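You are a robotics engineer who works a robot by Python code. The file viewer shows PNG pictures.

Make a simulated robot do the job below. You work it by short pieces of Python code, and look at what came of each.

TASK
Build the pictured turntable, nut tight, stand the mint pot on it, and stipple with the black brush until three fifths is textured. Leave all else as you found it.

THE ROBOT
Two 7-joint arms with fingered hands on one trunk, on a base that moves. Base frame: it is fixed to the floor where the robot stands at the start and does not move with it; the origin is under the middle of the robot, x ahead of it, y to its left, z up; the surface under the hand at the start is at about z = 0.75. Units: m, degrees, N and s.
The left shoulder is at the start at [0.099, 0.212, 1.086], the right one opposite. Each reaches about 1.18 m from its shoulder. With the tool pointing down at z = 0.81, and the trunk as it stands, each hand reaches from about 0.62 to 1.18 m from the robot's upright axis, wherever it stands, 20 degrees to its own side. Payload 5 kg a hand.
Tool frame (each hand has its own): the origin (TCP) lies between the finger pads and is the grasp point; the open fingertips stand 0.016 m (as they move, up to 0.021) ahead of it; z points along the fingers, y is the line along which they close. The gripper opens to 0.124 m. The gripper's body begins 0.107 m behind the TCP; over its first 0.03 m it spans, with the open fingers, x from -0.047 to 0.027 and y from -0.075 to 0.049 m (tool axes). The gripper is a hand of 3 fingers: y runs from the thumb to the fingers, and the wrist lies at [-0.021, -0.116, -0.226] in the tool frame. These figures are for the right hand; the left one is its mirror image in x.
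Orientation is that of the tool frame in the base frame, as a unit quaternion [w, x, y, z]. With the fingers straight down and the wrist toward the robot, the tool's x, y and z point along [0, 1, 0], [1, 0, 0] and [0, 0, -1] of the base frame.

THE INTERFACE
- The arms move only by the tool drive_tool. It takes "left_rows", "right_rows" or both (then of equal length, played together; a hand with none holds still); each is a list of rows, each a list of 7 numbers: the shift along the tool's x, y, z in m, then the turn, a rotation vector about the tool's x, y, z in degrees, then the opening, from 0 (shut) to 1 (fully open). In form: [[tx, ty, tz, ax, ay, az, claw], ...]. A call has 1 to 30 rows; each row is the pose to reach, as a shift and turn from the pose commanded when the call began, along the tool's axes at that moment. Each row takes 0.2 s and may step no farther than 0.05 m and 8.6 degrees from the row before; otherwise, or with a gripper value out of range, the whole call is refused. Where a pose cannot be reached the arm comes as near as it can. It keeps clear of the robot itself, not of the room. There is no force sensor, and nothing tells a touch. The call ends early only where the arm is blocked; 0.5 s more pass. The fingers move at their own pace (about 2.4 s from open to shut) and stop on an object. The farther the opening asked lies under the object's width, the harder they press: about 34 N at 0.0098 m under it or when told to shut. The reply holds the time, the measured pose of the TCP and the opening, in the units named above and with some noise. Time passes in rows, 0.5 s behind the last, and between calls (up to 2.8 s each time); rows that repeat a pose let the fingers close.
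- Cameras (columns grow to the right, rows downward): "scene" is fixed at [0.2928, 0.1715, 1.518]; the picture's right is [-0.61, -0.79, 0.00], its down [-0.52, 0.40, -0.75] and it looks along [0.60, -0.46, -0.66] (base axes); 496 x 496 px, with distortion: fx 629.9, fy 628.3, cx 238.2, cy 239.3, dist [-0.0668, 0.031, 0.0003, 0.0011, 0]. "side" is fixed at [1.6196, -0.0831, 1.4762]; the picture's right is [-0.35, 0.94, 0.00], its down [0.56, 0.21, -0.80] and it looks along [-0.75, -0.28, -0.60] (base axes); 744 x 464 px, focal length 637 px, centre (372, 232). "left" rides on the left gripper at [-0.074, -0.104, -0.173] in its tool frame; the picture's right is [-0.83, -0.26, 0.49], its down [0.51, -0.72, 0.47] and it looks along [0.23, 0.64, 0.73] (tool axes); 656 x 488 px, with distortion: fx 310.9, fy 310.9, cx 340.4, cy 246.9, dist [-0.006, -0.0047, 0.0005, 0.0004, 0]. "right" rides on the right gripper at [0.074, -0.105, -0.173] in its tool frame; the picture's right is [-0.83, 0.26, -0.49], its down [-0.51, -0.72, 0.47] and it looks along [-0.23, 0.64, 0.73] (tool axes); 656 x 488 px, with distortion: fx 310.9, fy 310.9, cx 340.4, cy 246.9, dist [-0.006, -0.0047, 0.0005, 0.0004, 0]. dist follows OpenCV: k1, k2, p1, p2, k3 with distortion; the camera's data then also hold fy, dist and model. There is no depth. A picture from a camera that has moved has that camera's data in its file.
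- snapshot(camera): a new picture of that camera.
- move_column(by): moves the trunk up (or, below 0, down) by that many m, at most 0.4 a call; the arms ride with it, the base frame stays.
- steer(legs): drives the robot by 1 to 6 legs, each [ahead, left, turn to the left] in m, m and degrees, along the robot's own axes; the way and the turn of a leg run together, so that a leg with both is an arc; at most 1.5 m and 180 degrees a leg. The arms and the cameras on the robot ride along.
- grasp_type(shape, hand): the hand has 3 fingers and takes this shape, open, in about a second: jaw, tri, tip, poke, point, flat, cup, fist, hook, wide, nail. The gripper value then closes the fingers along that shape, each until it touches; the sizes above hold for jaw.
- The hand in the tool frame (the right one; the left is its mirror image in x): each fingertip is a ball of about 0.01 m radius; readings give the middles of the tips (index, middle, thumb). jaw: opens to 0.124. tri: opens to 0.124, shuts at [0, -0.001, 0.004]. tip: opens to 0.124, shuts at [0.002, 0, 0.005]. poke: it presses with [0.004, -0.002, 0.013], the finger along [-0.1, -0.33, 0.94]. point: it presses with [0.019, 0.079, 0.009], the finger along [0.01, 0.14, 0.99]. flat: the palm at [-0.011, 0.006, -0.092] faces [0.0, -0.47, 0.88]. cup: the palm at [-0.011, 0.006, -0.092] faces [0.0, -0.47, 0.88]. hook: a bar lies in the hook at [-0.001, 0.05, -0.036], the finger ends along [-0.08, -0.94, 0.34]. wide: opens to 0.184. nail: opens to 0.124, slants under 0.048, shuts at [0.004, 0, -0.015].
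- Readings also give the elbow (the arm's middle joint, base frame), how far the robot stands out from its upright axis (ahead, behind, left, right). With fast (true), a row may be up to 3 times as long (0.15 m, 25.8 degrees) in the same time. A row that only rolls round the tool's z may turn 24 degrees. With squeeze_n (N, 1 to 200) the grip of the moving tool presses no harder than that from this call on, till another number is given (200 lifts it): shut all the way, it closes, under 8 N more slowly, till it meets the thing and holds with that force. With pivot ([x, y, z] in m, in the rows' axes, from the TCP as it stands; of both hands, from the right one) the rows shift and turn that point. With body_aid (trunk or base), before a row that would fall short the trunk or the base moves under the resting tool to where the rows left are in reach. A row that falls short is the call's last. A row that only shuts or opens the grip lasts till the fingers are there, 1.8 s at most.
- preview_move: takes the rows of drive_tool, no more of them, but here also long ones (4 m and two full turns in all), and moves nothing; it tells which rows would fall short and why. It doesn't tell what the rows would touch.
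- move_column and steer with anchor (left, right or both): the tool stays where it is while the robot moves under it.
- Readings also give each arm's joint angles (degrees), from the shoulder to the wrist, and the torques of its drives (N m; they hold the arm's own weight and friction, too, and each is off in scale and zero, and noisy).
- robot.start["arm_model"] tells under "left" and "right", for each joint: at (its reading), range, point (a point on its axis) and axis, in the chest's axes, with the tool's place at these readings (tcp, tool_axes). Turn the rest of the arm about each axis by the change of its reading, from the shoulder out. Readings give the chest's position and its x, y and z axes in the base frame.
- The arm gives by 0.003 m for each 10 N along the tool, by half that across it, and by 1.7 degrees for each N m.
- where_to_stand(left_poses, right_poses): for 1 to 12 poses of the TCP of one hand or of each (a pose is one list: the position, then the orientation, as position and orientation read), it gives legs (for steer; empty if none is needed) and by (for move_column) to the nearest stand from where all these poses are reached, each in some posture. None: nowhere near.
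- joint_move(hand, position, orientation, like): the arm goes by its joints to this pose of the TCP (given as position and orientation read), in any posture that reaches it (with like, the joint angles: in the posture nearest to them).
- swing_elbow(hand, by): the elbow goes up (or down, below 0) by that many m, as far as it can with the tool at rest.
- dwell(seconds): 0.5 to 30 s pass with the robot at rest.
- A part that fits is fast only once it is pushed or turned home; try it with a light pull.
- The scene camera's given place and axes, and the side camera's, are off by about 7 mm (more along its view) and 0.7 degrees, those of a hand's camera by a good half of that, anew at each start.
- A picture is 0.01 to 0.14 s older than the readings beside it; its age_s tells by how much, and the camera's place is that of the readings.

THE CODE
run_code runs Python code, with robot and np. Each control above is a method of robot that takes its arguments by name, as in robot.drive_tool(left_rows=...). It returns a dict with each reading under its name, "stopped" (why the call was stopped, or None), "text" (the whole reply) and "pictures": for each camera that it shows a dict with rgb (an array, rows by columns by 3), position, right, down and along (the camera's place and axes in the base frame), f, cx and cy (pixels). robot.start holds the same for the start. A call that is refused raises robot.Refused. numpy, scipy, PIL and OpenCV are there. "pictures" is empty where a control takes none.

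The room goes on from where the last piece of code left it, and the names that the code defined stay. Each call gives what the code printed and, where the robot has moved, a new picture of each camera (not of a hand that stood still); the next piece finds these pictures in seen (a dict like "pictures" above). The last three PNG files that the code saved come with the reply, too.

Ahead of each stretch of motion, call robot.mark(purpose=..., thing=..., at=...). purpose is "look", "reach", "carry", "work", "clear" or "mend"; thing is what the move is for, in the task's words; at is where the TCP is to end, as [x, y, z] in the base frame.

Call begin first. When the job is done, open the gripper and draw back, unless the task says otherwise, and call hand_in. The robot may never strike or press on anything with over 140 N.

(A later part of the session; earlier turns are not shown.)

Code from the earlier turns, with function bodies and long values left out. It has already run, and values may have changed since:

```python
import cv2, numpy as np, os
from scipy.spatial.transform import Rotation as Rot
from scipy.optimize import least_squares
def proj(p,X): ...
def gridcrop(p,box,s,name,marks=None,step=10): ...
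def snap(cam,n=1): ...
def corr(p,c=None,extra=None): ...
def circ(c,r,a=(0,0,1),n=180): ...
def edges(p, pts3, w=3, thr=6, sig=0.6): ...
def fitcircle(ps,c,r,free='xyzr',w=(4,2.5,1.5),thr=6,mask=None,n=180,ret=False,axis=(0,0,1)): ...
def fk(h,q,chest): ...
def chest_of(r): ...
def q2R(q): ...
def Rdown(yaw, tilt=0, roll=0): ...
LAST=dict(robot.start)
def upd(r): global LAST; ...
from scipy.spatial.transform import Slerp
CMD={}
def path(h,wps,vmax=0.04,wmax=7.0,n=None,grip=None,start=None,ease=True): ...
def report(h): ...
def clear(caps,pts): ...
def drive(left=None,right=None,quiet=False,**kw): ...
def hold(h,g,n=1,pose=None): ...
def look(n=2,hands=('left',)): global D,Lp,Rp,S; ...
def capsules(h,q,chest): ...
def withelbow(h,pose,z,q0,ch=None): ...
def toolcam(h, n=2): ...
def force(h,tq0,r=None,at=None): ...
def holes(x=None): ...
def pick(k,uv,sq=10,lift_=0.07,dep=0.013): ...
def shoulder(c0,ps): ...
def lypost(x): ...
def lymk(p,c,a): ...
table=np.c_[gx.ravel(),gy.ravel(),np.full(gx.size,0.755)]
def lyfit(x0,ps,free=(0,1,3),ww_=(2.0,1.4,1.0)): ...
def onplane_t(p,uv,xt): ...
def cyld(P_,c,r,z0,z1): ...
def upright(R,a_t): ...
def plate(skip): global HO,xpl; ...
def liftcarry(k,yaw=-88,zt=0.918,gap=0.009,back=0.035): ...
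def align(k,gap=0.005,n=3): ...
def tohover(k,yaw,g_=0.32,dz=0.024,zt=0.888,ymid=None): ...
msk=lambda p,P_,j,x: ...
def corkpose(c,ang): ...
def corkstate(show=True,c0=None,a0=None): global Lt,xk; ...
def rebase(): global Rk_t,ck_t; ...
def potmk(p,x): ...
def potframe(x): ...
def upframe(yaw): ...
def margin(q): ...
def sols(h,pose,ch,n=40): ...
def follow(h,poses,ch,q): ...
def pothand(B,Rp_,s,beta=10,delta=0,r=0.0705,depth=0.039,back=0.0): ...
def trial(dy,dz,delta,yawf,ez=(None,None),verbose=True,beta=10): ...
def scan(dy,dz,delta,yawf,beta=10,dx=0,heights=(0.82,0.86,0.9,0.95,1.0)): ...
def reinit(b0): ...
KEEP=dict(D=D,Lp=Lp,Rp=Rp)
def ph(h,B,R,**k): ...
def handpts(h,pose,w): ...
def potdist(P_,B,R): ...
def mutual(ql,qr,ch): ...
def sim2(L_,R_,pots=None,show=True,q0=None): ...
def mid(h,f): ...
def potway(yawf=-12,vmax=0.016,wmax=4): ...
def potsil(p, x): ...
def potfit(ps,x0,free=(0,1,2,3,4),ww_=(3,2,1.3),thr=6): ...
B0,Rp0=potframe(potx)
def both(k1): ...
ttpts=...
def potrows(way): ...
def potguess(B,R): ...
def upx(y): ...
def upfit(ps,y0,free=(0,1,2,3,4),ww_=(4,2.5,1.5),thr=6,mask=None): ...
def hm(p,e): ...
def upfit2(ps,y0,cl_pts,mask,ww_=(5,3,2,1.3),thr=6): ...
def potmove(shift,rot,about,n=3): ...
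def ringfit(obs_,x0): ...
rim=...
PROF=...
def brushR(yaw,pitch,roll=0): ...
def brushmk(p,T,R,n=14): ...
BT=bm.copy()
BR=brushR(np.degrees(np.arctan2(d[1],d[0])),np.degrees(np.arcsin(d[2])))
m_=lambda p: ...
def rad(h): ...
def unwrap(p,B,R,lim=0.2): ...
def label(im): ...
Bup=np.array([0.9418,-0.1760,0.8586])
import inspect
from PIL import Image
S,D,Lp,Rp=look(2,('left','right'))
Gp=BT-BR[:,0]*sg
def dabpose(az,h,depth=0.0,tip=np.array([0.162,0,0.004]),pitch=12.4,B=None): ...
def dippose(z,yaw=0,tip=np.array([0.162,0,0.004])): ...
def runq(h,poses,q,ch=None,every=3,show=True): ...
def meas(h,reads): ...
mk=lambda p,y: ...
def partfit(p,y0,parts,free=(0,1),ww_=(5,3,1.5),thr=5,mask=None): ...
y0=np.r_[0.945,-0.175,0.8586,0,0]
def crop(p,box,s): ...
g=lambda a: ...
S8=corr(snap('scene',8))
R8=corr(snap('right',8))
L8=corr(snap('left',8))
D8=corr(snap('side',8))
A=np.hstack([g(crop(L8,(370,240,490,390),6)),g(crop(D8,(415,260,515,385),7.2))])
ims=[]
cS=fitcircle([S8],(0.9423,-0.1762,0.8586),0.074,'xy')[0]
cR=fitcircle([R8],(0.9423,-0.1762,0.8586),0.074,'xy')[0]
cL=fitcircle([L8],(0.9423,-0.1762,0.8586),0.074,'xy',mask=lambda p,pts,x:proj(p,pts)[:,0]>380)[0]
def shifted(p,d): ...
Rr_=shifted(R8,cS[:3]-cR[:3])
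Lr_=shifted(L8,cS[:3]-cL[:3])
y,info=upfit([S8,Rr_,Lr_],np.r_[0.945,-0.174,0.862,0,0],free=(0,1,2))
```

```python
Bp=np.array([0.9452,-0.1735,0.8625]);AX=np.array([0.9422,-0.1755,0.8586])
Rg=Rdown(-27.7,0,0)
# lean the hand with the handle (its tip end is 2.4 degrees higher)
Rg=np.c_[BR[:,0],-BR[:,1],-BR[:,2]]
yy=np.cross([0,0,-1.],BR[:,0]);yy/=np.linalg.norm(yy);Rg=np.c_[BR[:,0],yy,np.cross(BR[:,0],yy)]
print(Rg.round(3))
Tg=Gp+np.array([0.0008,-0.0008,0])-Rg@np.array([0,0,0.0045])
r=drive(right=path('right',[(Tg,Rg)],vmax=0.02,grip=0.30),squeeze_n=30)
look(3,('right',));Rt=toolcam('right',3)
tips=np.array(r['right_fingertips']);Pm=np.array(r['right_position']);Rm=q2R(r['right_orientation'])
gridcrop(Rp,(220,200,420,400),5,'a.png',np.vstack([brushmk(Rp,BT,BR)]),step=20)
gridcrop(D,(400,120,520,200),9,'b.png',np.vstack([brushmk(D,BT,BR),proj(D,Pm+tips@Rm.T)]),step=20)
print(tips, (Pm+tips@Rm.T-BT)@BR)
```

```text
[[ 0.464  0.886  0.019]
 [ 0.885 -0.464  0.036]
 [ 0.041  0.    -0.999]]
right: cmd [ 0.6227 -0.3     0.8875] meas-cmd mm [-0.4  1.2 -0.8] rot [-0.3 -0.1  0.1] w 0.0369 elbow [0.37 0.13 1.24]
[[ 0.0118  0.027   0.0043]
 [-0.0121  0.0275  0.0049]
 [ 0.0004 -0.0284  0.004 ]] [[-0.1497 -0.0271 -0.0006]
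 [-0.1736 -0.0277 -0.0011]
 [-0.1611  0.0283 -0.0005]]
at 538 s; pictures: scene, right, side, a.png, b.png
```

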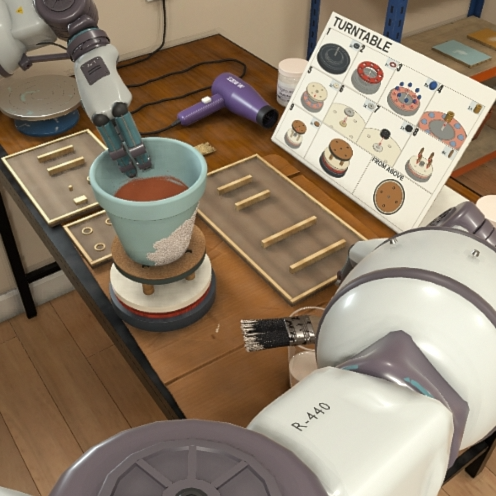

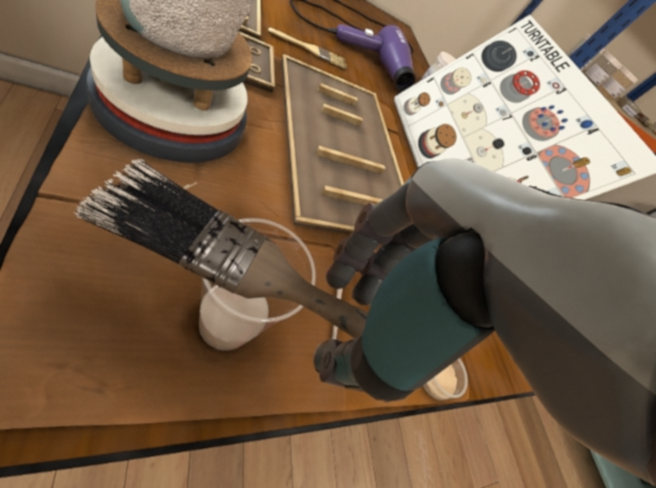

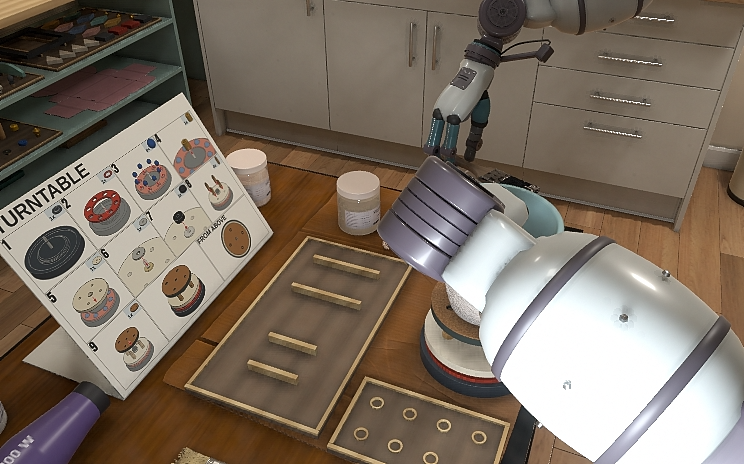

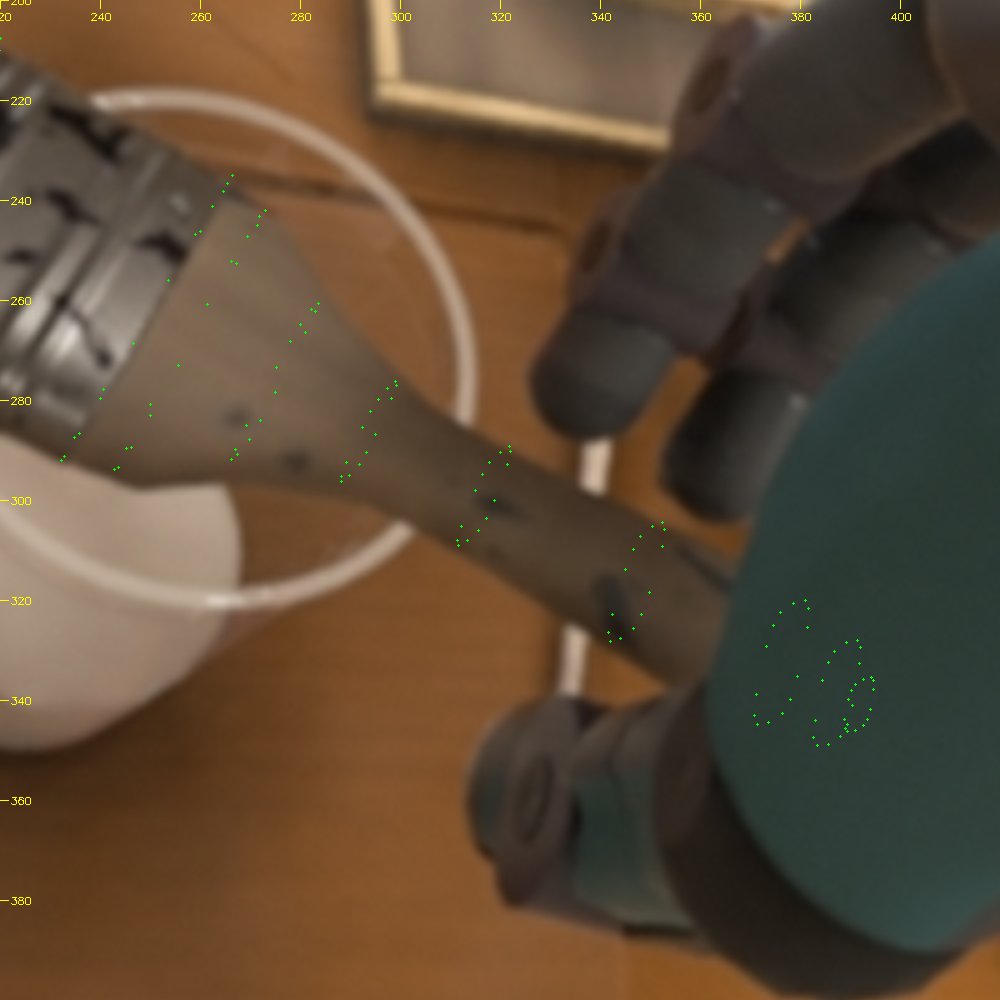

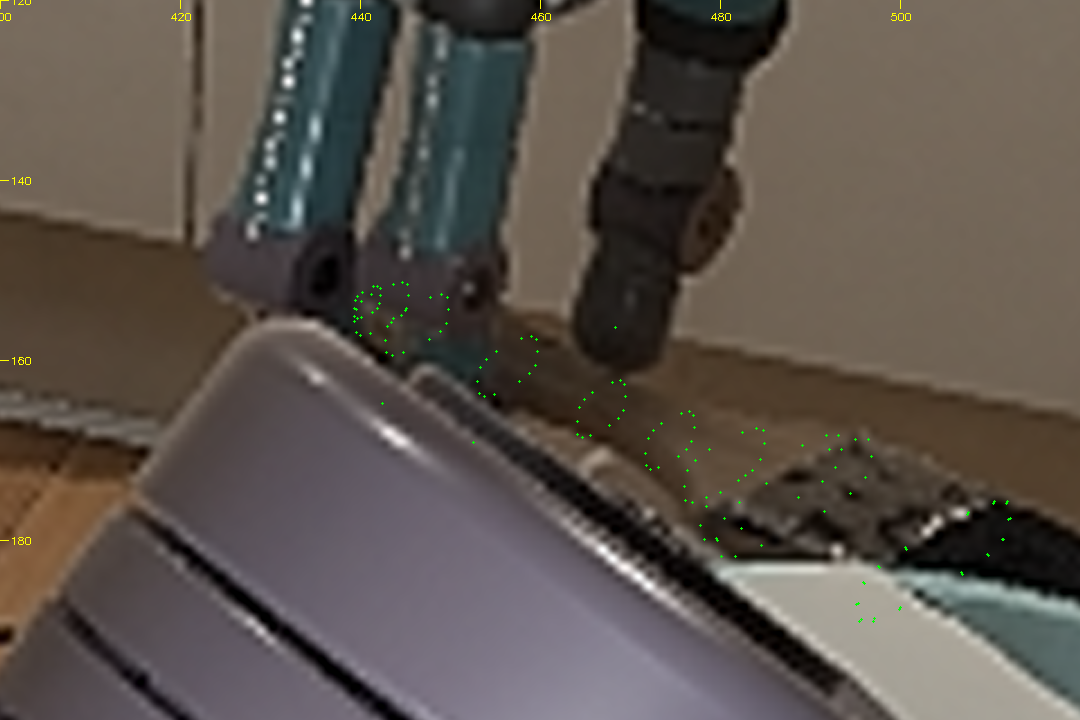

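```python
Rt_before=Rt
tqR0=np.array(LAST['right_joint torques'])
r=drive(right=hold('right',0.0),squeeze_n=25)
look(3,('right',));Rt=toolcam('right',3)
tips=np.array(r['right_fingertips']);print(tips,force('right',tqR0))
gridcrop(Rp,(60,130,420,400),3.4,'a.png',np.vstack([brushmk(Rp,BT,BR),proj(Rp,circ(rim[:3],rim[3],n=60))]),step=20)
```

```text
right: cmd [ 0.6227 -0.3     0.8875] meas-cmd mm [-0.3  1.4 -0.8] rot [-0.3 -0.1  0.1] w 0.0162 elbow [0.37 0.13 1.24]
[[ 0.0135  0.0146  0.0053]
 [-0.0128  0.0161  0.0055]
 [ 0.     -0.0236  0.0041]] [ 0.1209 -0.5388 -0.3009]
at 539 s; pictures: scene, right, side, a.png
```

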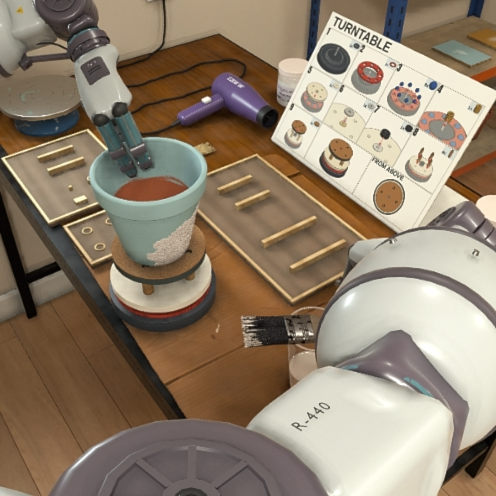

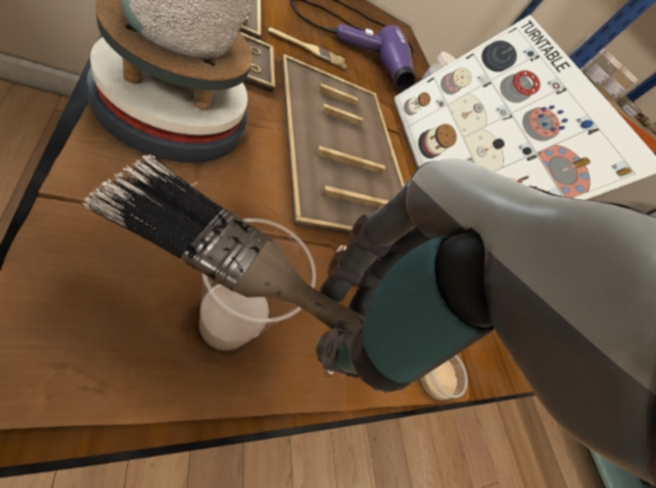

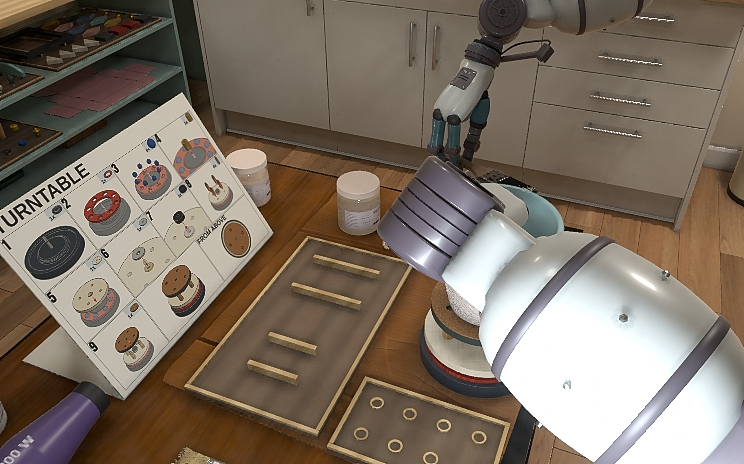

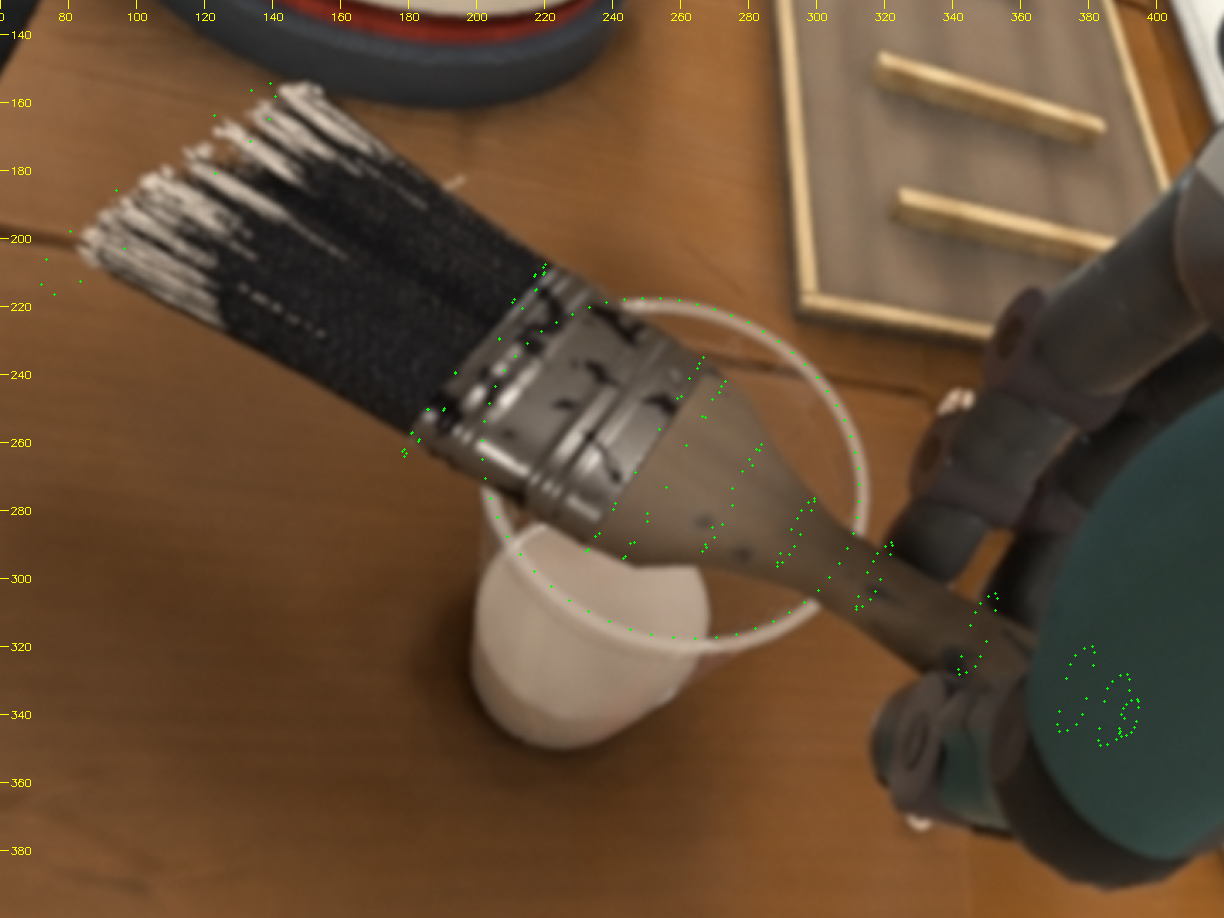

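```python
S8=corr(snap('scene',6));Rt=toolcam('right',6);Rp=corr(snap('right',3))
def bsil(p,T,R,ss=None):
    # the two side outlines of the brush model, as 3D points
    ss=np.linspace(0.012,0.145,46) if ss is None else ss
    w=np.interp(ss,PROF[:,0]+np.arange(len(PROF))*1e-7,PROF[:,1]);t=np.interp(ss,PROF[:,0]+np.arange(len(PROF))*1e-7,PROF[:,2])
    th=np.linspace(0,2*np.pi,72,endpoint=False);sq=lambda c:np.sign(c)*np.abs(c)**0.6;A=[];Bq=[]
    for s_,w_,t_ in zip(ss,w,t):
        X=T+np.c_[np.full(72,-s_),w_*sq(np.cos(th)),t_*sq(np.sin(th))]@R.T;u=proj(p,X);a=proj(p,np.array([T-R[:,0]*s_,T-R[:,0]*(s_+0.002)]));d=a[1]-a[0];n=np.array([-d[1],d[0]]);k=(u-a[0])@n
        A.append(X[k.argmax()]);Bq.append(X[k.argmin()])
    return np.array(A),np.array(Bq)
def bfit(ps,T,R,sss,ww_=(6,3,2),thr=5,prior=None):
    for ww in ww_:
        Cs=[bsil(p,T,R,ss) for p,ss in zip(ps,sss)];E=[[edges(p,c,ww,thr) for c in C] for p,C in zip(ps,Cs)];Ls=[[(c-T)@R for c in C] for C in Cs]
        def ps_(v): 
            Rr=R@Rot.from_rotvec(v[3:]).as_matrix();c=T-R[:,0]*0.1+R@v[:3];return c+Rr[:,0]*0.1,Rr
        def f(v):
            T2,R2=ps_(v);r=[((proj(p,T2+l@R2.T)-e)*n).sum(1)[ok] for p,Ep,Lq in zip(ps,E,Ls) for l,(e,n,ok) in zip(Lq,Ep)]
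            return np.concatenate(r+[v[3:4]*10]+([prior(T2,R2)] if prior else []))
        s=least_squares(f,np.zeros(6),loss='soft_l1',f_scale=0.6,x_scale=[1e-3]*3+[0.01]*3);T,R=ps_(s.x)
    return T,R,(len(s.fun),np.median(np.abs(s.fun)).round(2))
Tb0,Rb0,info=bfit([KEEP['S_pot'],Rt_before],BT,BR,[np.linspace(0.012,0.088,30),None]);print('before',Tb0,Rb0.round(3),info)
Rz=Rot.from_euler('z',-3,degrees=True).as_matrix();c=BT-BR[:,0]*0.09
Tb,Rb,info=bfit([S8,Rt],c+Rz@(BT-c),Rz@BR,[np.linspace(0.012,0.085,30),np.linspace(0.012,0.138,46)]);print('now',Tb,Rb.round(3),info)
P0,R0=CMD['right'];print('tool frame',R0.T@(Tb-P0),(R0.T@Rb).round(3),'handle',R0.T@(Tb-Rb[:,0]*0.162-P0))
gridcrop(Rt,(60,130,380,350),3.8,'a.png',brushmk(Rt,Tb,Rb),step=20)
gridcrop(S8,(230,295,330,365),11,'b.png',brushmk(S8,Tb,Rb),step=10)
```

```text
before [ 0.701  -0.1629  0.8798] [[ 0.548 -0.824  0.147]
 [ 0.827  0.559  0.051]
 [-0.124  0.094  0.988]] (141, np.float64(0.36))
now [ 0.7054 -0.1662  0.8819] [[ 0.591 -0.794  0.141]
 [ 0.801  0.599  0.016]
 [-0.097  0.103  0.99 ]] (140, np.float64(0.41))
tool frame [0.1566 0.0111 0.0121] [[ 0.979  0.166  0.121]
 [ 0.152 -0.981  0.117]
 [ 0.138 -0.096 -0.986]] handle [-0.002  -0.0135 -0.0103]
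at 539 s; pictures: a.png, b.png
```

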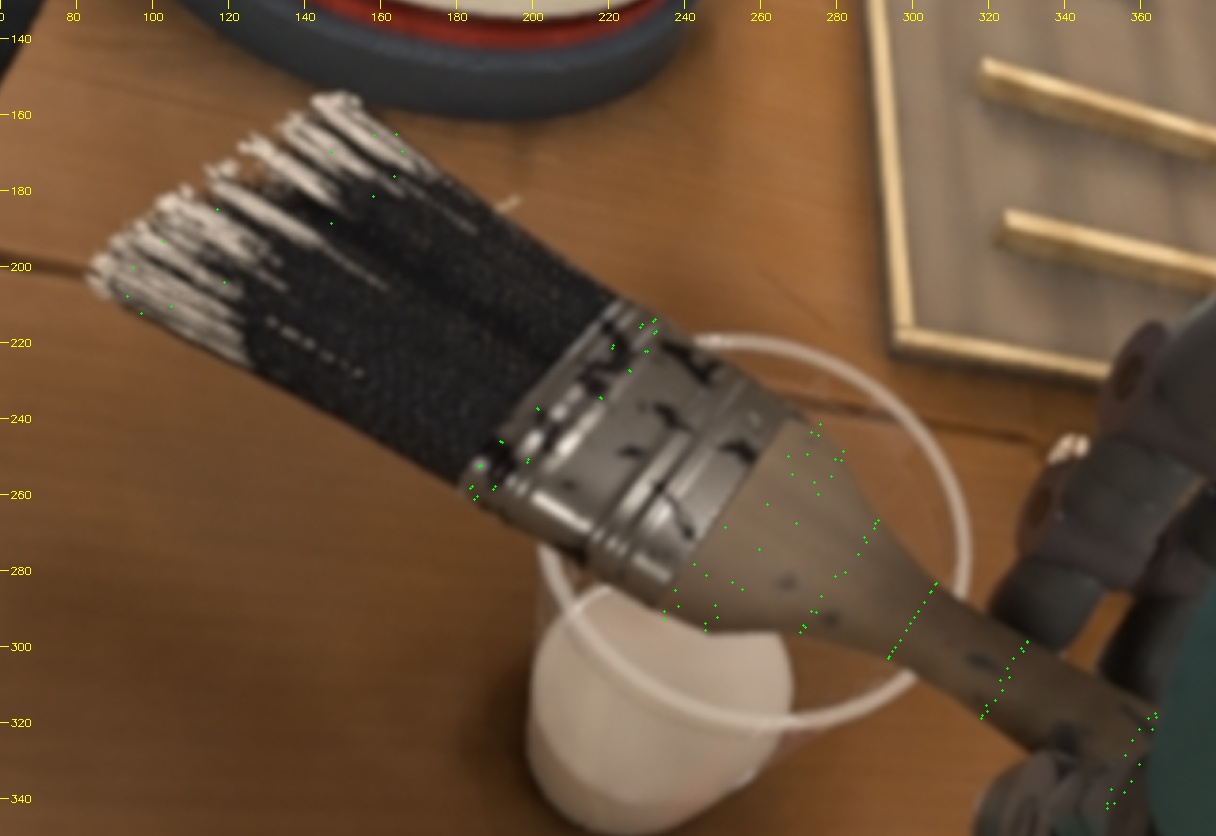

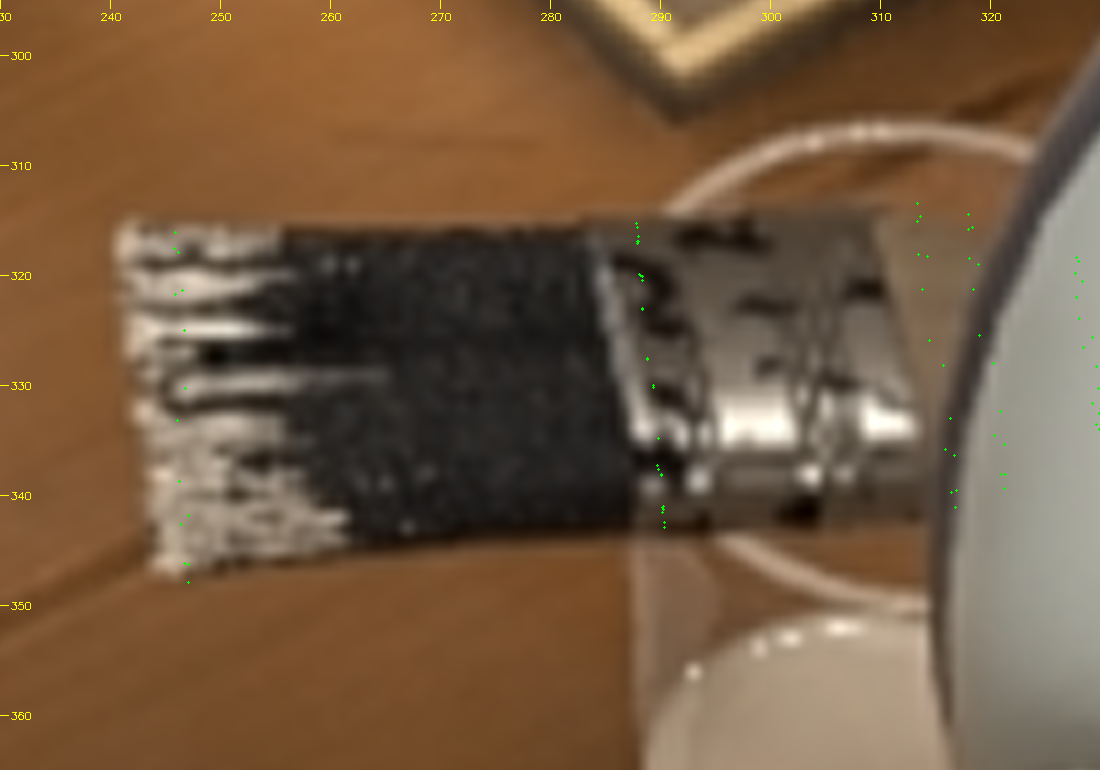

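```python
from scipy.ndimage import map_coordinates,gaussian_filter
def toppts(smin=0.001,smax=0.135):
    L=[]
    for s_ in np.arange(smin,smax,0.0012):
        w=np.interp(s_,PROF[:,0]+np.arange(len(PROF))*1e-7,PROF[:,1]);t=np.interp(s_,PROF[:,0]+np.arange(len(PROF))*1e-7,PROF[:,2])
        for v in np.arange(-0.85*w,0.85*w,0.0012): L.append((-s_,v,t*(1-abs(v/w)**3.3)**0.3))
    return np.array(L)
BL=toppts()
def samp(p,X,sig):
    g=gaussian_filter(p['rgb'].astype(float).mean(2),sig);u=proj(p,X);return map_coordinates(g,[u[:,1],u[:,0]],order=1,mode='nearest')
def btrack(pairs,T0,R0_,T,R,free=(0,1,5),sigs=(3,1.5,0.7),prior=None):
    free=list(free)
    for sig in sigs:
        tm=[samp(a,T0+L@R0_.T,sig) for a,b,L in pairs];G=[gaussian_filter(b['rgb'].astype(float).mean(2),sig) for a,b,L in pairs]
        def ps_(x):
            v=np.zeros(6);v[free]=x;Rr=R@Rot.from_rotvec(v[3:]).as_matrix();c=T-R[:,0]*0.1+R@v[:3];return c+Rr[:,0]*0.1,Rr
        def f(x):
            T2,R2=ps_(x);o=[]
            for (a,b,L),t,g in zip(pairs,tm,G):
                u=proj(b,T2+L@R2.T);v=map_coordinates(g,[u[:,1],u[:,0]],order=1,mode='nearest');o.append((v-v.mean())/v.std()-(t-t.mean())/t.std())
            return np.concatenate(o+([prior(T2,R2)] if prior else []))
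        s=least_squares(f,np.zeros(len(free)),loss='soft_l1',f_scale=0.3,x_scale=np.array([1e-3]*3+[0.01]*3)[free],diff_step=None);T,R=ps_(s.x)
    return T,R,np.sqrt(np.mean(s.fun**2)).round(3)
T1,R1=c+Rz@(BT-c),Rz@BR
for fr in((0,1,5),range(6)):
    Tb,Rb,e=btrack([(Rt_before,Rt,BL),(KEEP['S_pot'],S8,BL[BL[:,0]>-0.085])],BT,BR,T1,R1,free=fr)
    print(Tb,Rb.round(3),e);print(' tool',R0.T@(Tb-P0),(R0.T@Rb).round(3),'handle',R0.T@(Tb-Rb[:,0]*0.162-P0))
gridcrop(Rt,(60,130,380,350),3.8,'a.png',brushmk(Rt,Tb,Rb),step=20)
gridcrop(S8,(230,295,330,365),11,'b.png',brushmk(S8,Tb,Rb),step=10)
```

```text
[ 0.7031 -0.1594  0.8897] [[ 0.521 -0.853 -0.021]
 [ 0.853  0.521 -0.035]
 [ 0.041  0.001  0.999]] 0.181
 tool [0.1618 0.0059 0.0045] [[ 0.998  0.066  0.   ]
 [ 0.066 -0.998 -0.002]
 [-0.     0.002 -1.   ]] handle [ 0.0001 -0.0047  0.0045]
[ 0.7032 -0.1594  0.8895] [[ 0.518 -0.855 -0.023]
 [ 0.854  0.519 -0.04 ]
 [ 0.046  0.001  0.999]] 0.18
 tool [0.1619 0.006  0.0046] [[ 0.998  0.063 -0.004]
 [ 0.063 -0.998 -0.002]
 [-0.004  0.001 -1.   ]] handle [ 0.0002 -0.0042  0.0054]
at 539 s; pictures: a.png, b.png
```

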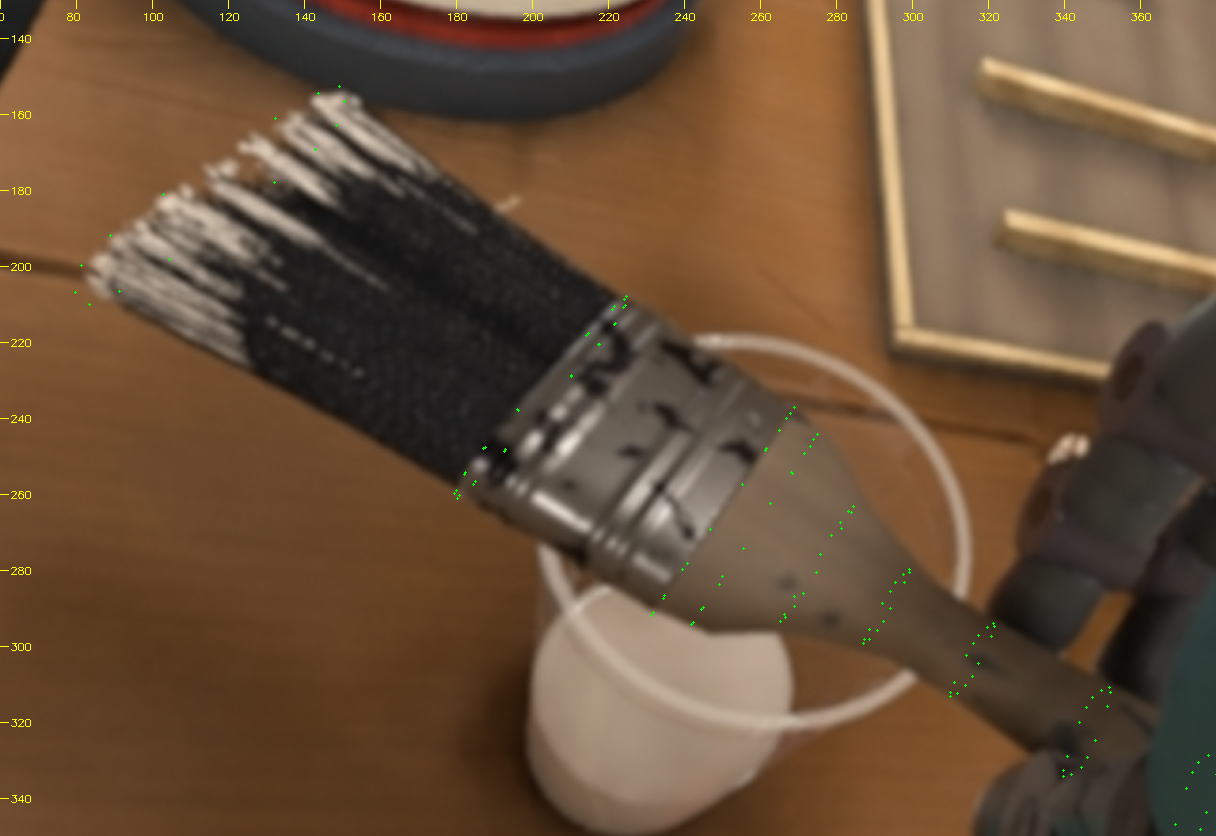

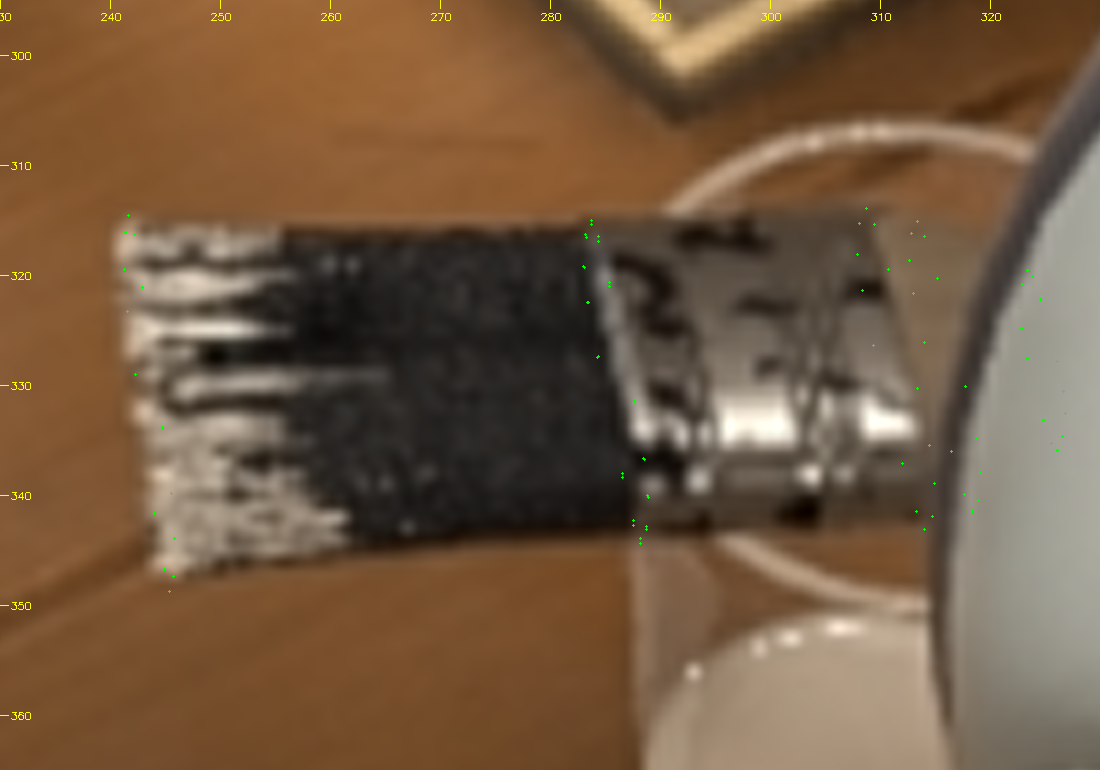

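```python
Rt_grip=Rt;Pgrip,Rgrip=CMD['right'];Tb_grip,Rb_grip=Tb,Rb
TIP=np.array([0.1618,0.006,0.0045]);RBT=Rot.from_euler('z',3.7,degrees=True).as_matrix()
CUP=np.array([0.6594,-0.2452])
def bpose(c,Rb): R=Rb@RBT.T;return np.array(c)-R@TIP,R
def dipR(yaw): return Rot.from_euler('z',yaw,degrees=True).as_matrix()@np.array([[0,0,-1],[1,0,0],[0,-1,0.]]).T
def dippose(z,yaw): return bpose(np.r_[CUP,z],dipR(yaw))
def dabframe(az,h,depth=0.0,pitch=12.4,B=None):
    B=Bp if B is None else B
    a=np.radians(az);u=np.array([np.cos(a),np.sin(a),0]);p=np.radians(pitch);Z=np.array([0,0,1.])
    x=-u*np.cos(p)+Z*np.sin(p);y=u*np.sin(p)+Z*np.cos(p)
    return B+u*(0.0505+(0.0761-0.0505)*h/0.116)+Z*h+x*depth,np.c_[x,y,np.cross(x,y)]
def dabpose(*a,**k): return bpose(*dabframe(*a,**k))
def tippath(wps,start=None,**kw):
    # a smooth path of the brush's tip through (tip, brush axes) waypoints
    P0,R0=start or CMD['right'];ps=path('right',wps,start=(P0+R0@TIP,R0@RBT),**kw)
    return [bpose(p,R)+(g,) for p,R,g in ps]
def sv(h,q,ch):
    t,R,pts,axs=fk(h,q,ch);return np.linalg.svd(np.r_[np.cross(axs,t-pts).T,0.3*axs.T])[1][-1]
CAMS=np.array([[0.2928,0.1715,1.518]])
def steps(h,poses,start=None):
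    P0,R0=start or CMD[h];o=[]
    for p,R,*_ in poses: o.append((np.linalg.norm(p-P0),np.degrees(Rot.from_matrix(R@R0.T).magnitude())));P0,R0=p,R
    return np.array(o).max(0).round(3)
def show(h,poses,q,every=3,nm=''):
    ch=chest_of(LAST);Q=runq(h,poses,q,show=False);s=[sv(h,x,ch) for x in Q];dq=np.abs(np.diff(np.vstack([q]+Q),axis=0)).max()
    print(nm,'n',len(Q),'sv min %.3f'%min(s),'dqmax %.0f'%dq,'margin %.0f'%min(margin(x) for x in Q),'cam %.2f'%min(clear(capsules(h,x,ch),CAMS) for x in Q),'table %.3f'%min(clear(capsules(h,x,ch),table) for x in Q),'end',Q[-1].round(),fk(h,Q[-1],ch)[2][3].round(2))
    if every: print('    q5/q6',[(int(x[4]),int(x[5])) for x in Q[::every]])
    return Q
q=np.array(LAST['right_joint angles']);c0=Pgrip+Rgrip@TIP;Rb0=Rgrip@RBT
for yaw in (-10,0,5,10,15):
  for via in (None,-10):
    mid=[] if via is None else [((c0+np.r_[CUP,0.93])/2+(0,0,0.02),Slerp([0,1],Rot.from_matrix([Rb0,dipR(via)]))(0.75).as_matrix())]
    w=tippath([(c0+(0,0,0.03),Rb0)]+mid+[(np.r_[CUP,0.90],dipR(yaw))])
    w+=tippath([(np.r_[CUP,0.781],dipR(yaw))],start=w[-1][:2],vmax=0.025)
    Q=show('right',w,q,nm='yaw %s via %s'%(yaw,via))
    w3=tippath([(np.r_[CUP,0.895],dipR(yaw))],start=w[-1][:2]);w3+=tippath([dabframe(170,0.06,-0.015)],start=w3[-1][:2])
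    Q3=show('right',w3,Q[-1],nm='     dab')
```

```text
yaw -10 via None n 24 sv min 0.039 dqmax 22 margin 21 cam 0.05 table 0.097 end [ 81.  52. -87. 104. -50. -32.  26.] [0.26 0.26 1.11]
    q5/q6 [(129, -48), (116, -34), (87, -17), (36, -24), (4, -30), (-26, -32), (-35, -32), (-45, -31)]
     dab n 22 sv min 0.077 dqmax 10 margin 30 cam 0.25 table 0.063 end [ 48.  31. -68.  92. -94. -85. 122.] [0.4  0.34 0.9 ]
    q5/q6 [(-47, -31), (-32, -32), (-42, -32), (-65, -37), (-80, -50), (-88, -64), (-92, -76), (-93, -85)]
yaw -10 via -10 n 24 sv min 0.042 dqmax 21 margin 20 cam 0.04 table 0.097 end [ 82.  52. -89. 104. -50. -32.  27.] [0.26 0.26 1.12]
    q5/q6 [(129, -48), (116, -35), (88, -18), (37, -24), (6, -31), (-26, -32), (-35, -32), (-45, -32)]
     dab n 22 sv min 0.078 dqmax 10 margin 28 cam 0.25 table 0.063 end [ 49.  31. -70.  92. -92. -87. 121.] [0.4  0.34 0.91]
    q5/q6 [(-48, -32), (-33, -32), (-42, -32), (-65, -38), (-79, -51), (-87, -65), (-91, -78), (-92, -86)]
yaw 0 via None n 24 sv min 0.029 dqmax 21 margin 23 cam 0.06 table 0.096 end [ 55.  48. -51. 101. -36.  -4.  -3.] [0.28 0.34 1.01]
    q5/q6 [(129, -48), (117, -35), (97, -18), (45, -16), (13, -18), (-17, -13), (-25, -10), (-32, -6)]
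     dab n 22 sv min 0.067 dqmax 12 margin 2 cam 0.32 table 0.063 end [ 19. -21.   6.  92.  -9.  41.  -4.] [0.79 0.53 0.84]
    q5/q6 [(-34, -5), (-24, -11), (-30, -8), (-37, 2), (-35, 14), (-29, 25), (-21, 35), (-8, 41)]
yaw 0 via -10 n 24 sv min 0.033 dqmax 22 margin 21 cam 0.04 table 0.096 end [ 62.  51. -61. 101. -64.  -9.  30.] [0.27 0.32 1.04]
    q5/q6 [(129, -48), (115, -34), (84, -17), (34, -25), (2, -28), (-33, -17), (-44, -14), (-57, -10)]
     dab n 22 sv min 0.023 dqmax 24 margin 34 cam 0.28 table 0.063 end [  33.   21.  -43.   92. -111.  -67.  125.] [0.47 0.43 0.84]
    q5/q6 [(-60, -9), (-41, -14), (-52, -13), (-99, -8), (-106, -29), (-109, -44), (-110, -58), (-110, -67)]
yaw 5 via None n 24 sv min 0.030 dqmax 21 margin 27 cam 0.07 table 0.098 end [ 56.  49. -52.  99. -12.   3. -25.] [0.28 0.33 1.02]
    q5/q6 [(129, -48), (118, -35), (101, -19), (54, -13), (22, -13), (-2, -5), (-7, -2), (-10, 1)]
     dab n 22 sv min 0.077 dqmax 11 margin 11 cam 0.33 table 0.063 end [ 19. -12.  -3.  92.  11.  42. -19.] [0.72 0.53 0.82]
    q5/q6 [(-11, 2), (-6, -3), (-7, 0), (-7, 6), (-4, 15), (0, 24), (6, 34), (11, 41)]
yaw 5 via -10 n 25 sv min 0.042 dqmax 21 margin 20 cam 0.04 table 0.098 end [ 53.  47. -47.  99. -51.   5.  11.] [0.29 0.34 1.  ]
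    q5/q6 [(129, -48), (116, -35), (88, -18), (37, -24), (7, -28), (-23, -14), (-40, -4), (-47, 0), (-50, 4)]
     dab n 22 sv min 0.047 dqmax 15 margin 2 cam 0.31 table 0.063 end [ 19. -21.   6.  92.  -9.  41.  -4.] [0.79 0.53 0.84]
    q5/q6 [(-50, 3), (-43, -4), (-47, -1), (-48, 9), (-42, 19), (-34, 28), (-26, 37), (-8, 41)]
yaw 10 via None n 24 sv min 0.021 dqmax 20 margin 28 cam 0.09 table 0.101 end [ 64.  53. -62.  97.  15.  10. -47.] [0.26 0.32 1.06]
    q5/q6 [(129, -48), (119, -36), (105, -21), (67, -8), (36, -7), (19, 1), (17, 4), (15, 8)]
     dab n 22 sv min 0.070 dqmax 10 margin 27 cam 0.31 table 0.062 end [ 22.   4. -20.  92.  43.  50. -41.] [0.6  0.51 0.81]
    q5/q6 [(15, 9), (17, 4), (19, 6), (25, 13), (30, 21), (34, 31), (39, 41), (42, 49)]
yaw 10 via -10 n 25 sv min 0.039 dqmax 22 margin 21 cam 0.04 table 0.101 end [ 54.  48. -46.  97. -38.  12.  -1.] [0.28 0.34 1.01]
    q5/q6 [(129, -48), (115, -34), (85, -17), (34, -25), (4, -26), (-25, -7), (-35, 4), (-37, 8), (-38, 11)]
     dab n 22 sv min 0.059 dqmax 12 margin 3 cam 0.33 table 0.062 end [ 19. -20.   5.  92.  -6.  41.  -6.] [0.78 0.53 0.83]
    q5/q6 [(-37, 11), (-36, 4), (-33, 7), (-28, 13), (-23, 20), (-17, 27), (-10, 35), (-5, 41)]
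yaw 15 via None n 25 sv min 0.009 dqmax 11 margin 35 cam 0.12 table 0.106 end [  96.   55. -105.   94.   59.   27.  -78.] [0.25 0.25 1.19]
    q5/q6 [(129, -48), (121, -37), (111, -24), (98, -11), (75, -1), (64, 11), (59, 19), (59, 23), (59, 26)]
     dab n 22 sv min 0.055 dqmax 6 margin 20 cam 0.21 table 0.061 end [ 59.  33. -83.  92.  95.  95. -58.] [0.39 0.29 0.95]
    q5/q6 [(59, 25), (59, 19), (65, 24), (76, 40), (83, 57), (88, 73), (92, 86), (95, 95)]
yaw 15 via -10 n 26 sv min 0.041 dqmax 21 margin 21 cam 0.04 table 0.106 end [ 57.  49. -49.  94. -29.  18.  -9.] [0.28 0.33 1.02]
    q5/q6 [(129, -48), (116, -35), (88, -18), (37, -24), (7, -27), (-17, -8), (-28, 12), (-28, 14), (-28, 17)]
     dab n 22 sv min 0.076 dqmax 9 margin 9 cam 0.33 table 0.061 end [ 19. -14.  -1.  92.   7.  41. -15.] [0.74 0.54 0.82]
    q5/q6 [(-28, 17), (-29, 12), (-23, 13), (-15, 17), (-9, 23), (-3, 29), (2, 35), (6, 41)]
at 539 s; pictures: none, as the robot has not moved
```

```python
lift=tippath([(c0+(0,0,0.035),Rb0)],vmax=0.02)
for ez in (1.02,1.08,1.15):
  q1=withelbow('right',lift[-1][:2],ez,q);print('ELBOW',ez,q1.round())
  for yaw in (-20,-10,0,10,20):
    w=tippath([(np.r_[CUP,0.90],dipR(yaw))],start=lift[-1][:2])
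    w+=tippath([(np.r_[CUP,0.781],dipR(yaw))],start=w[-1][:2],vmax=0.025)
    Q=show('right',w,q1,nm='yaw %s'%(yaw),every=4)
    w3=tippath([(np.r_[CUP,0.895],dipR(yaw))],start=w[-1][:2]);w3+=tippath([dabframe(170,0.06,-0.015)],start=w3[-1][:2])
    Q3=show('right',w3,Q[-1],nm='     dab',every=0)
```

```text
ELBOW 1.02 [ 74.  15. -11.  61.  51. -92. -53.]
yaw -20 n 23 sv min 0.131 dqmax 6 margin 24 cam 0.41 table 0.098 end [ 36.  21. -20. 106.   3. -24. -72.] [0.46 0.4  0.85]
    q5/q6 [(50, -90), (42, -81), (32, -69), (17, -50), (7, -36), (3, -26)]
     dab n 22 sv min 0.132 dqmax 6 margin 21 cam 0.46 table 0.063 end [ 20.  -2. -14.  92.  32.  46. -33.] [0.64 0.52 0.81]
yaw -10 n 23 sv min 0.095 dqmax 6 margin 24 cam 0.41 table 0.097 end [ 38.  27. -21. 104.  33. -19. -94.] [0.42 0.4  0.87]
    q5/q6 [(50, -90), (45, -81), (39, -67), (33, -48), (31, -32), (32, -22)]
     dab n 22 sv min 0.077 dqmax 7 margin 31 cam 0.46 table 0.063 end [ 25.  11. -28.  92.  54.  56. -47.] [0.55 0.49 0.81]
yaw 0 n 23 sv min 0.050 dqmax 7 margin 24 cam 0.41 table 0.096 end [  38.   29.  -19.  101.   73.  -22. -131.] [0.4  0.39 0.88]
    q5/q6 [(51, -90), (48, -81), (46, -67), (50, -48), (59, -34), (68, -25)]
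     dab n 22 sv min 0.035 dqmax 12 margin 2 cam 0.45 table 0.064 end [  19.  -21.   10.   94.  160.  -41. -170.] [0.79 0.53 0.83]
yaw 10 n 24 sv min 0.096 dqmax 9 margin 20 cam 0.41 table 0.101 end [  38.   19.   -5.   97.   86.  -44. -152.] [0.47 0.39 0.85]
    q5/q6 [(51, -90), (51, -81), (53, -70), (61, -56), (77, -47), (82, -45)]
     dab n 22 sv min 0.089 dqmax 12 margin 2 cam 0.45 table 0.064 end [  19.  -21.   10.   94.  160.  -41. -170.] [0.79 0.53 0.83]
yaw 20 n 24 sv min 0.127 dqmax 9 margin 13 cam 0.41 table 0.111 end [  41.   15.    1.   91.   91.  -61. -159.] [0.49 0.36 0.86]
    q5/q6 [(51, -90), (53, -82), (59, -72), (71, -63), (86, -61), (88, -61)]
     dab n 23 sv min 0.117 dqmax 11 margin 2 cam 0.45 table 0.060 end [  19.  -21.   10.   94.  160.  -41. -170.] [0.79 0.53 0.83]
ELBOW 1.08 [ 81.  28. -40.  61.  77. -77. -46.]
yaw -20 n 23 sv min 0.105 dqmax 8 margin 30 cam 0.34 table 0.098 end [ 45.  34. -37. 106. -22. -27. -33.] [0.37 0.36 0.92]
    q5/q6 [(75, -76), (61, -65), (40, -54), (11, -45), (-8, -36), (-18, -29)]
     dab n 22 sv min 0.107 dqmax 6 margin 3 cam 0.42 table 0.063 end [ 19. -20.   5.  92.  -7.  41.  -5.] [0.78 0.53 0.83]
yaw -10 n 23 sv min 0.109 dqmax 6 margin 31 cam 0.35 table 0.097 end [ 44.  37. -34. 104.   3. -15. -54.] [0.35 0.37 0.93]
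    q5/q6 [(76, -76), (64, -64), (48, -51), (25, -36), (10, -25), (4, -17)]
     dab n 22 sv min 0.116 dqmax 5 margin 17 cam 0.42 table 0.063 end [ 19.  -6.  -9.  92.  23.  43. -27.] [0.68 0.53 0.81]
yaw 0 n 23 sv min 0.072 dqmax 6 margin 34 cam 0.35 table 0.096 end [ 50.  45. -43. 101.  38.  -4. -80.] [0.3  0.35 0.98]
    q5/q6 [(76, -76), (67, -63), (57, -48), (45, -29), (40, -15), (38, -6)]
     dab n 22 sv min 0.072 dqmax 5 margin 33 cam 0.41 table 0.063 end [ 25.  10. -27.  92.  52.  55. -46.] [0.55 0.49 0.81]
yaw 10 n 24 sv min 0.044 dqmax 14 margin 16 cam 0.35 table 0.101 end [  44.   38.  -27.   97.  106.  -24. -156.] [0.34 0.37 0.93]
    q5/q6 [(76, -76), (71, -64), (67, -50), (69, -33), (93, -19), (102, -21)]
     dab n 22 sv min 0.043 dqmax 8 margin 2 cam 0.41 table 0.064 end [  19.  -21.   10.   94.  160.  -41. -170.] [0.79 0.53 0.83]
yaw 20 n 24 sv min 0.088 dqmax 12 margin 9 cam 0.35 table 0.111 end [  43.   31.  -17.   91.  109.  -44. -163.] [0.38 0.36 0.91]
    q5/q6 [(76, -76), (74, -64), (75, -52), (86, -40), (103, -41), (106, -42)]
     dab n 23 sv min 0.098 dqmax 6 margin 2 cam 0.43 table 0.060 end [  19.  -21.   10.   94.  160.  -41. -170.] [0.79 0.53 0.83]
ELBOW 1.15 [ 92.  35. -66.  61.  97. -65. -45.]
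yaw -20 n 23 sv min 0.094 dqmax 10 margin 30 cam 0.24 table 0.098 end [ 62.  45. -63. 106. -36. -36.  -1.] [0.3  0.3  1.01]
    q5/q6 [(95, -63), (74, -50), (42, -43), (4, -42), (-19, -40), (-31, -36)]
     dab n 22 sv min 0.056 dqmax 13 margin 28 cam 0.35 table 0.063 end [  31.   19.  -40.   92. -114.  -65.  127.] [0.49 0.45 0.83]
yaw -10 n 23 sv min 0.089 dqmax 10 margin 31 cam 0.25 table 0.097 end [ 51.  43. -46. 104. -23. -17. -21.] [0.31 0.34 0.97]
    q5/q6 [(95, -63), (78, -49), (50, -38), (13, -31), (-9, -24), (-20, -18)]
     dab n 22 sv min 0.090 dqmax 7 margin 2 cam 0.37 table 0.063 end [ 19. -21.   6.  92.  -9.  41.  -4.] [0.79 0.53 0.84]
yaw 0 n 23 sv min 0.071 dqmax 8 margin 34 cam 0.26 table 0.096 end [ 52.  46. -46. 101.   8.  -3. -49.] [0.29 0.34 0.99]
    q5/q6 [(95, -63), (82, -49), (61, -34), (31, -20), (14, -11), (9, -5)]
     dab n 22 sv min 0.087 dqmax 7 margin 19 cam 0.37 table 0.063 end [ 20.  -4. -11.  92.  27.  44. -30.] [0.66 0.53 0.81]
yaw 10 n 24 sv min 0.016 dqmax 13 margin 39 cam 0.26 table 0.101 end [ 86.  56. -92.  97.  66.  20. -89.] [0.25 0.27 1.15]
    q5/q6 [(95, -63), (86, -50), (77, -34), (69, -16), (71, 9), (68, 15)]
     dab n 22 sv min 0.030 dqmax 6 margin 26 cam 0.26 table 0.062 end [ 52.  32. -74.  92.  90.  89. -59.] [0.4  0.32 0.92]
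yaw 20 n 24 sv min 0.061 dqmax 13 margin 3 cam 0.28 table 0.111 end [  47.   39.  -28.   91.  122.  -35. -169.] [0.33 0.35 0.95]
    q5/q6 [(96, -63), (90, -50), (88, -36), (101, -25), (118, -30), (120, -33)]
     dab n 23 sv min 0.088 dqmax 6 margin 2 cam 0.40 table 0.060 end [  19.  -21.   10.   94.  160.  -41. -170.] [0.79 0.53 0.83]
at 539 s; pictures: none, as the robot has not moved
```

```python
robot.mark(purpose='carry',thing='black brush',at=[float(x) for x in dippose(0.90,-20)[0]])
r=drive(right=lift,squeeze_n=28)
Rt=toolcam('right',2)
P1,R1=CMD['right']
def slip(Rt_):
    # the brush's pose in the tool frame, from the hand's picture; the handle stays between the fingertips
    P1,R1=CMD['right'];T=P1+R1@Rgrip.T@(Tb_grip-Pgrip);R=R1@Rgrip.T@Rb_grip;h0=T-R[:,0]*0.162
    pr=lambda T2,R2:np.r_[(R1.T@(T2-R2[:,0]*0.162-h0))*[300,3000,3000],30*Rot.from_matrix(R.T@R2).as_rotvec()[0]]
    T2,R2,e=btrack([(Rt_grip,Rt_,BL)],Tb_grip,Rb_grip,T,R,free=range(6),prior=pr)
    return R1.T@(T2-P1),R1.T@R2,e
t_,R_,e=slip(Rt);print(t_,R_.round(3),e,r['right_fingertips'])
if np.linalg.norm(t_-TIP)<0.008:
    r=upd(robot.swing_elbow(hand='right',by=float(1.03-r['right_elbow'][2])));print(r['text'][:300]);report('right');print(r['right_joint angles'])
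```

```text
right: cmd [ 0.6227 -0.3     0.9225] meas-cmd mm [-2.1  1.8 -0.4] rot [-0.  -0.1  0.2] w 0.0124 elbow [0.36 0.13 1.26]
[ 0.1619 -0.0006  0.0093] [[ 1.     0.015  0.025]
 [ 0.014 -1.     0.022]
 [ 0.025 -0.021 -0.999]] 0.163 [[0.0119, 0.0141, 0.0051], [-0.012, 0.015, 0.0032], [-0.0009, -0.019, 0.0035]]
at 541 s; pictures: scene, right, side
```

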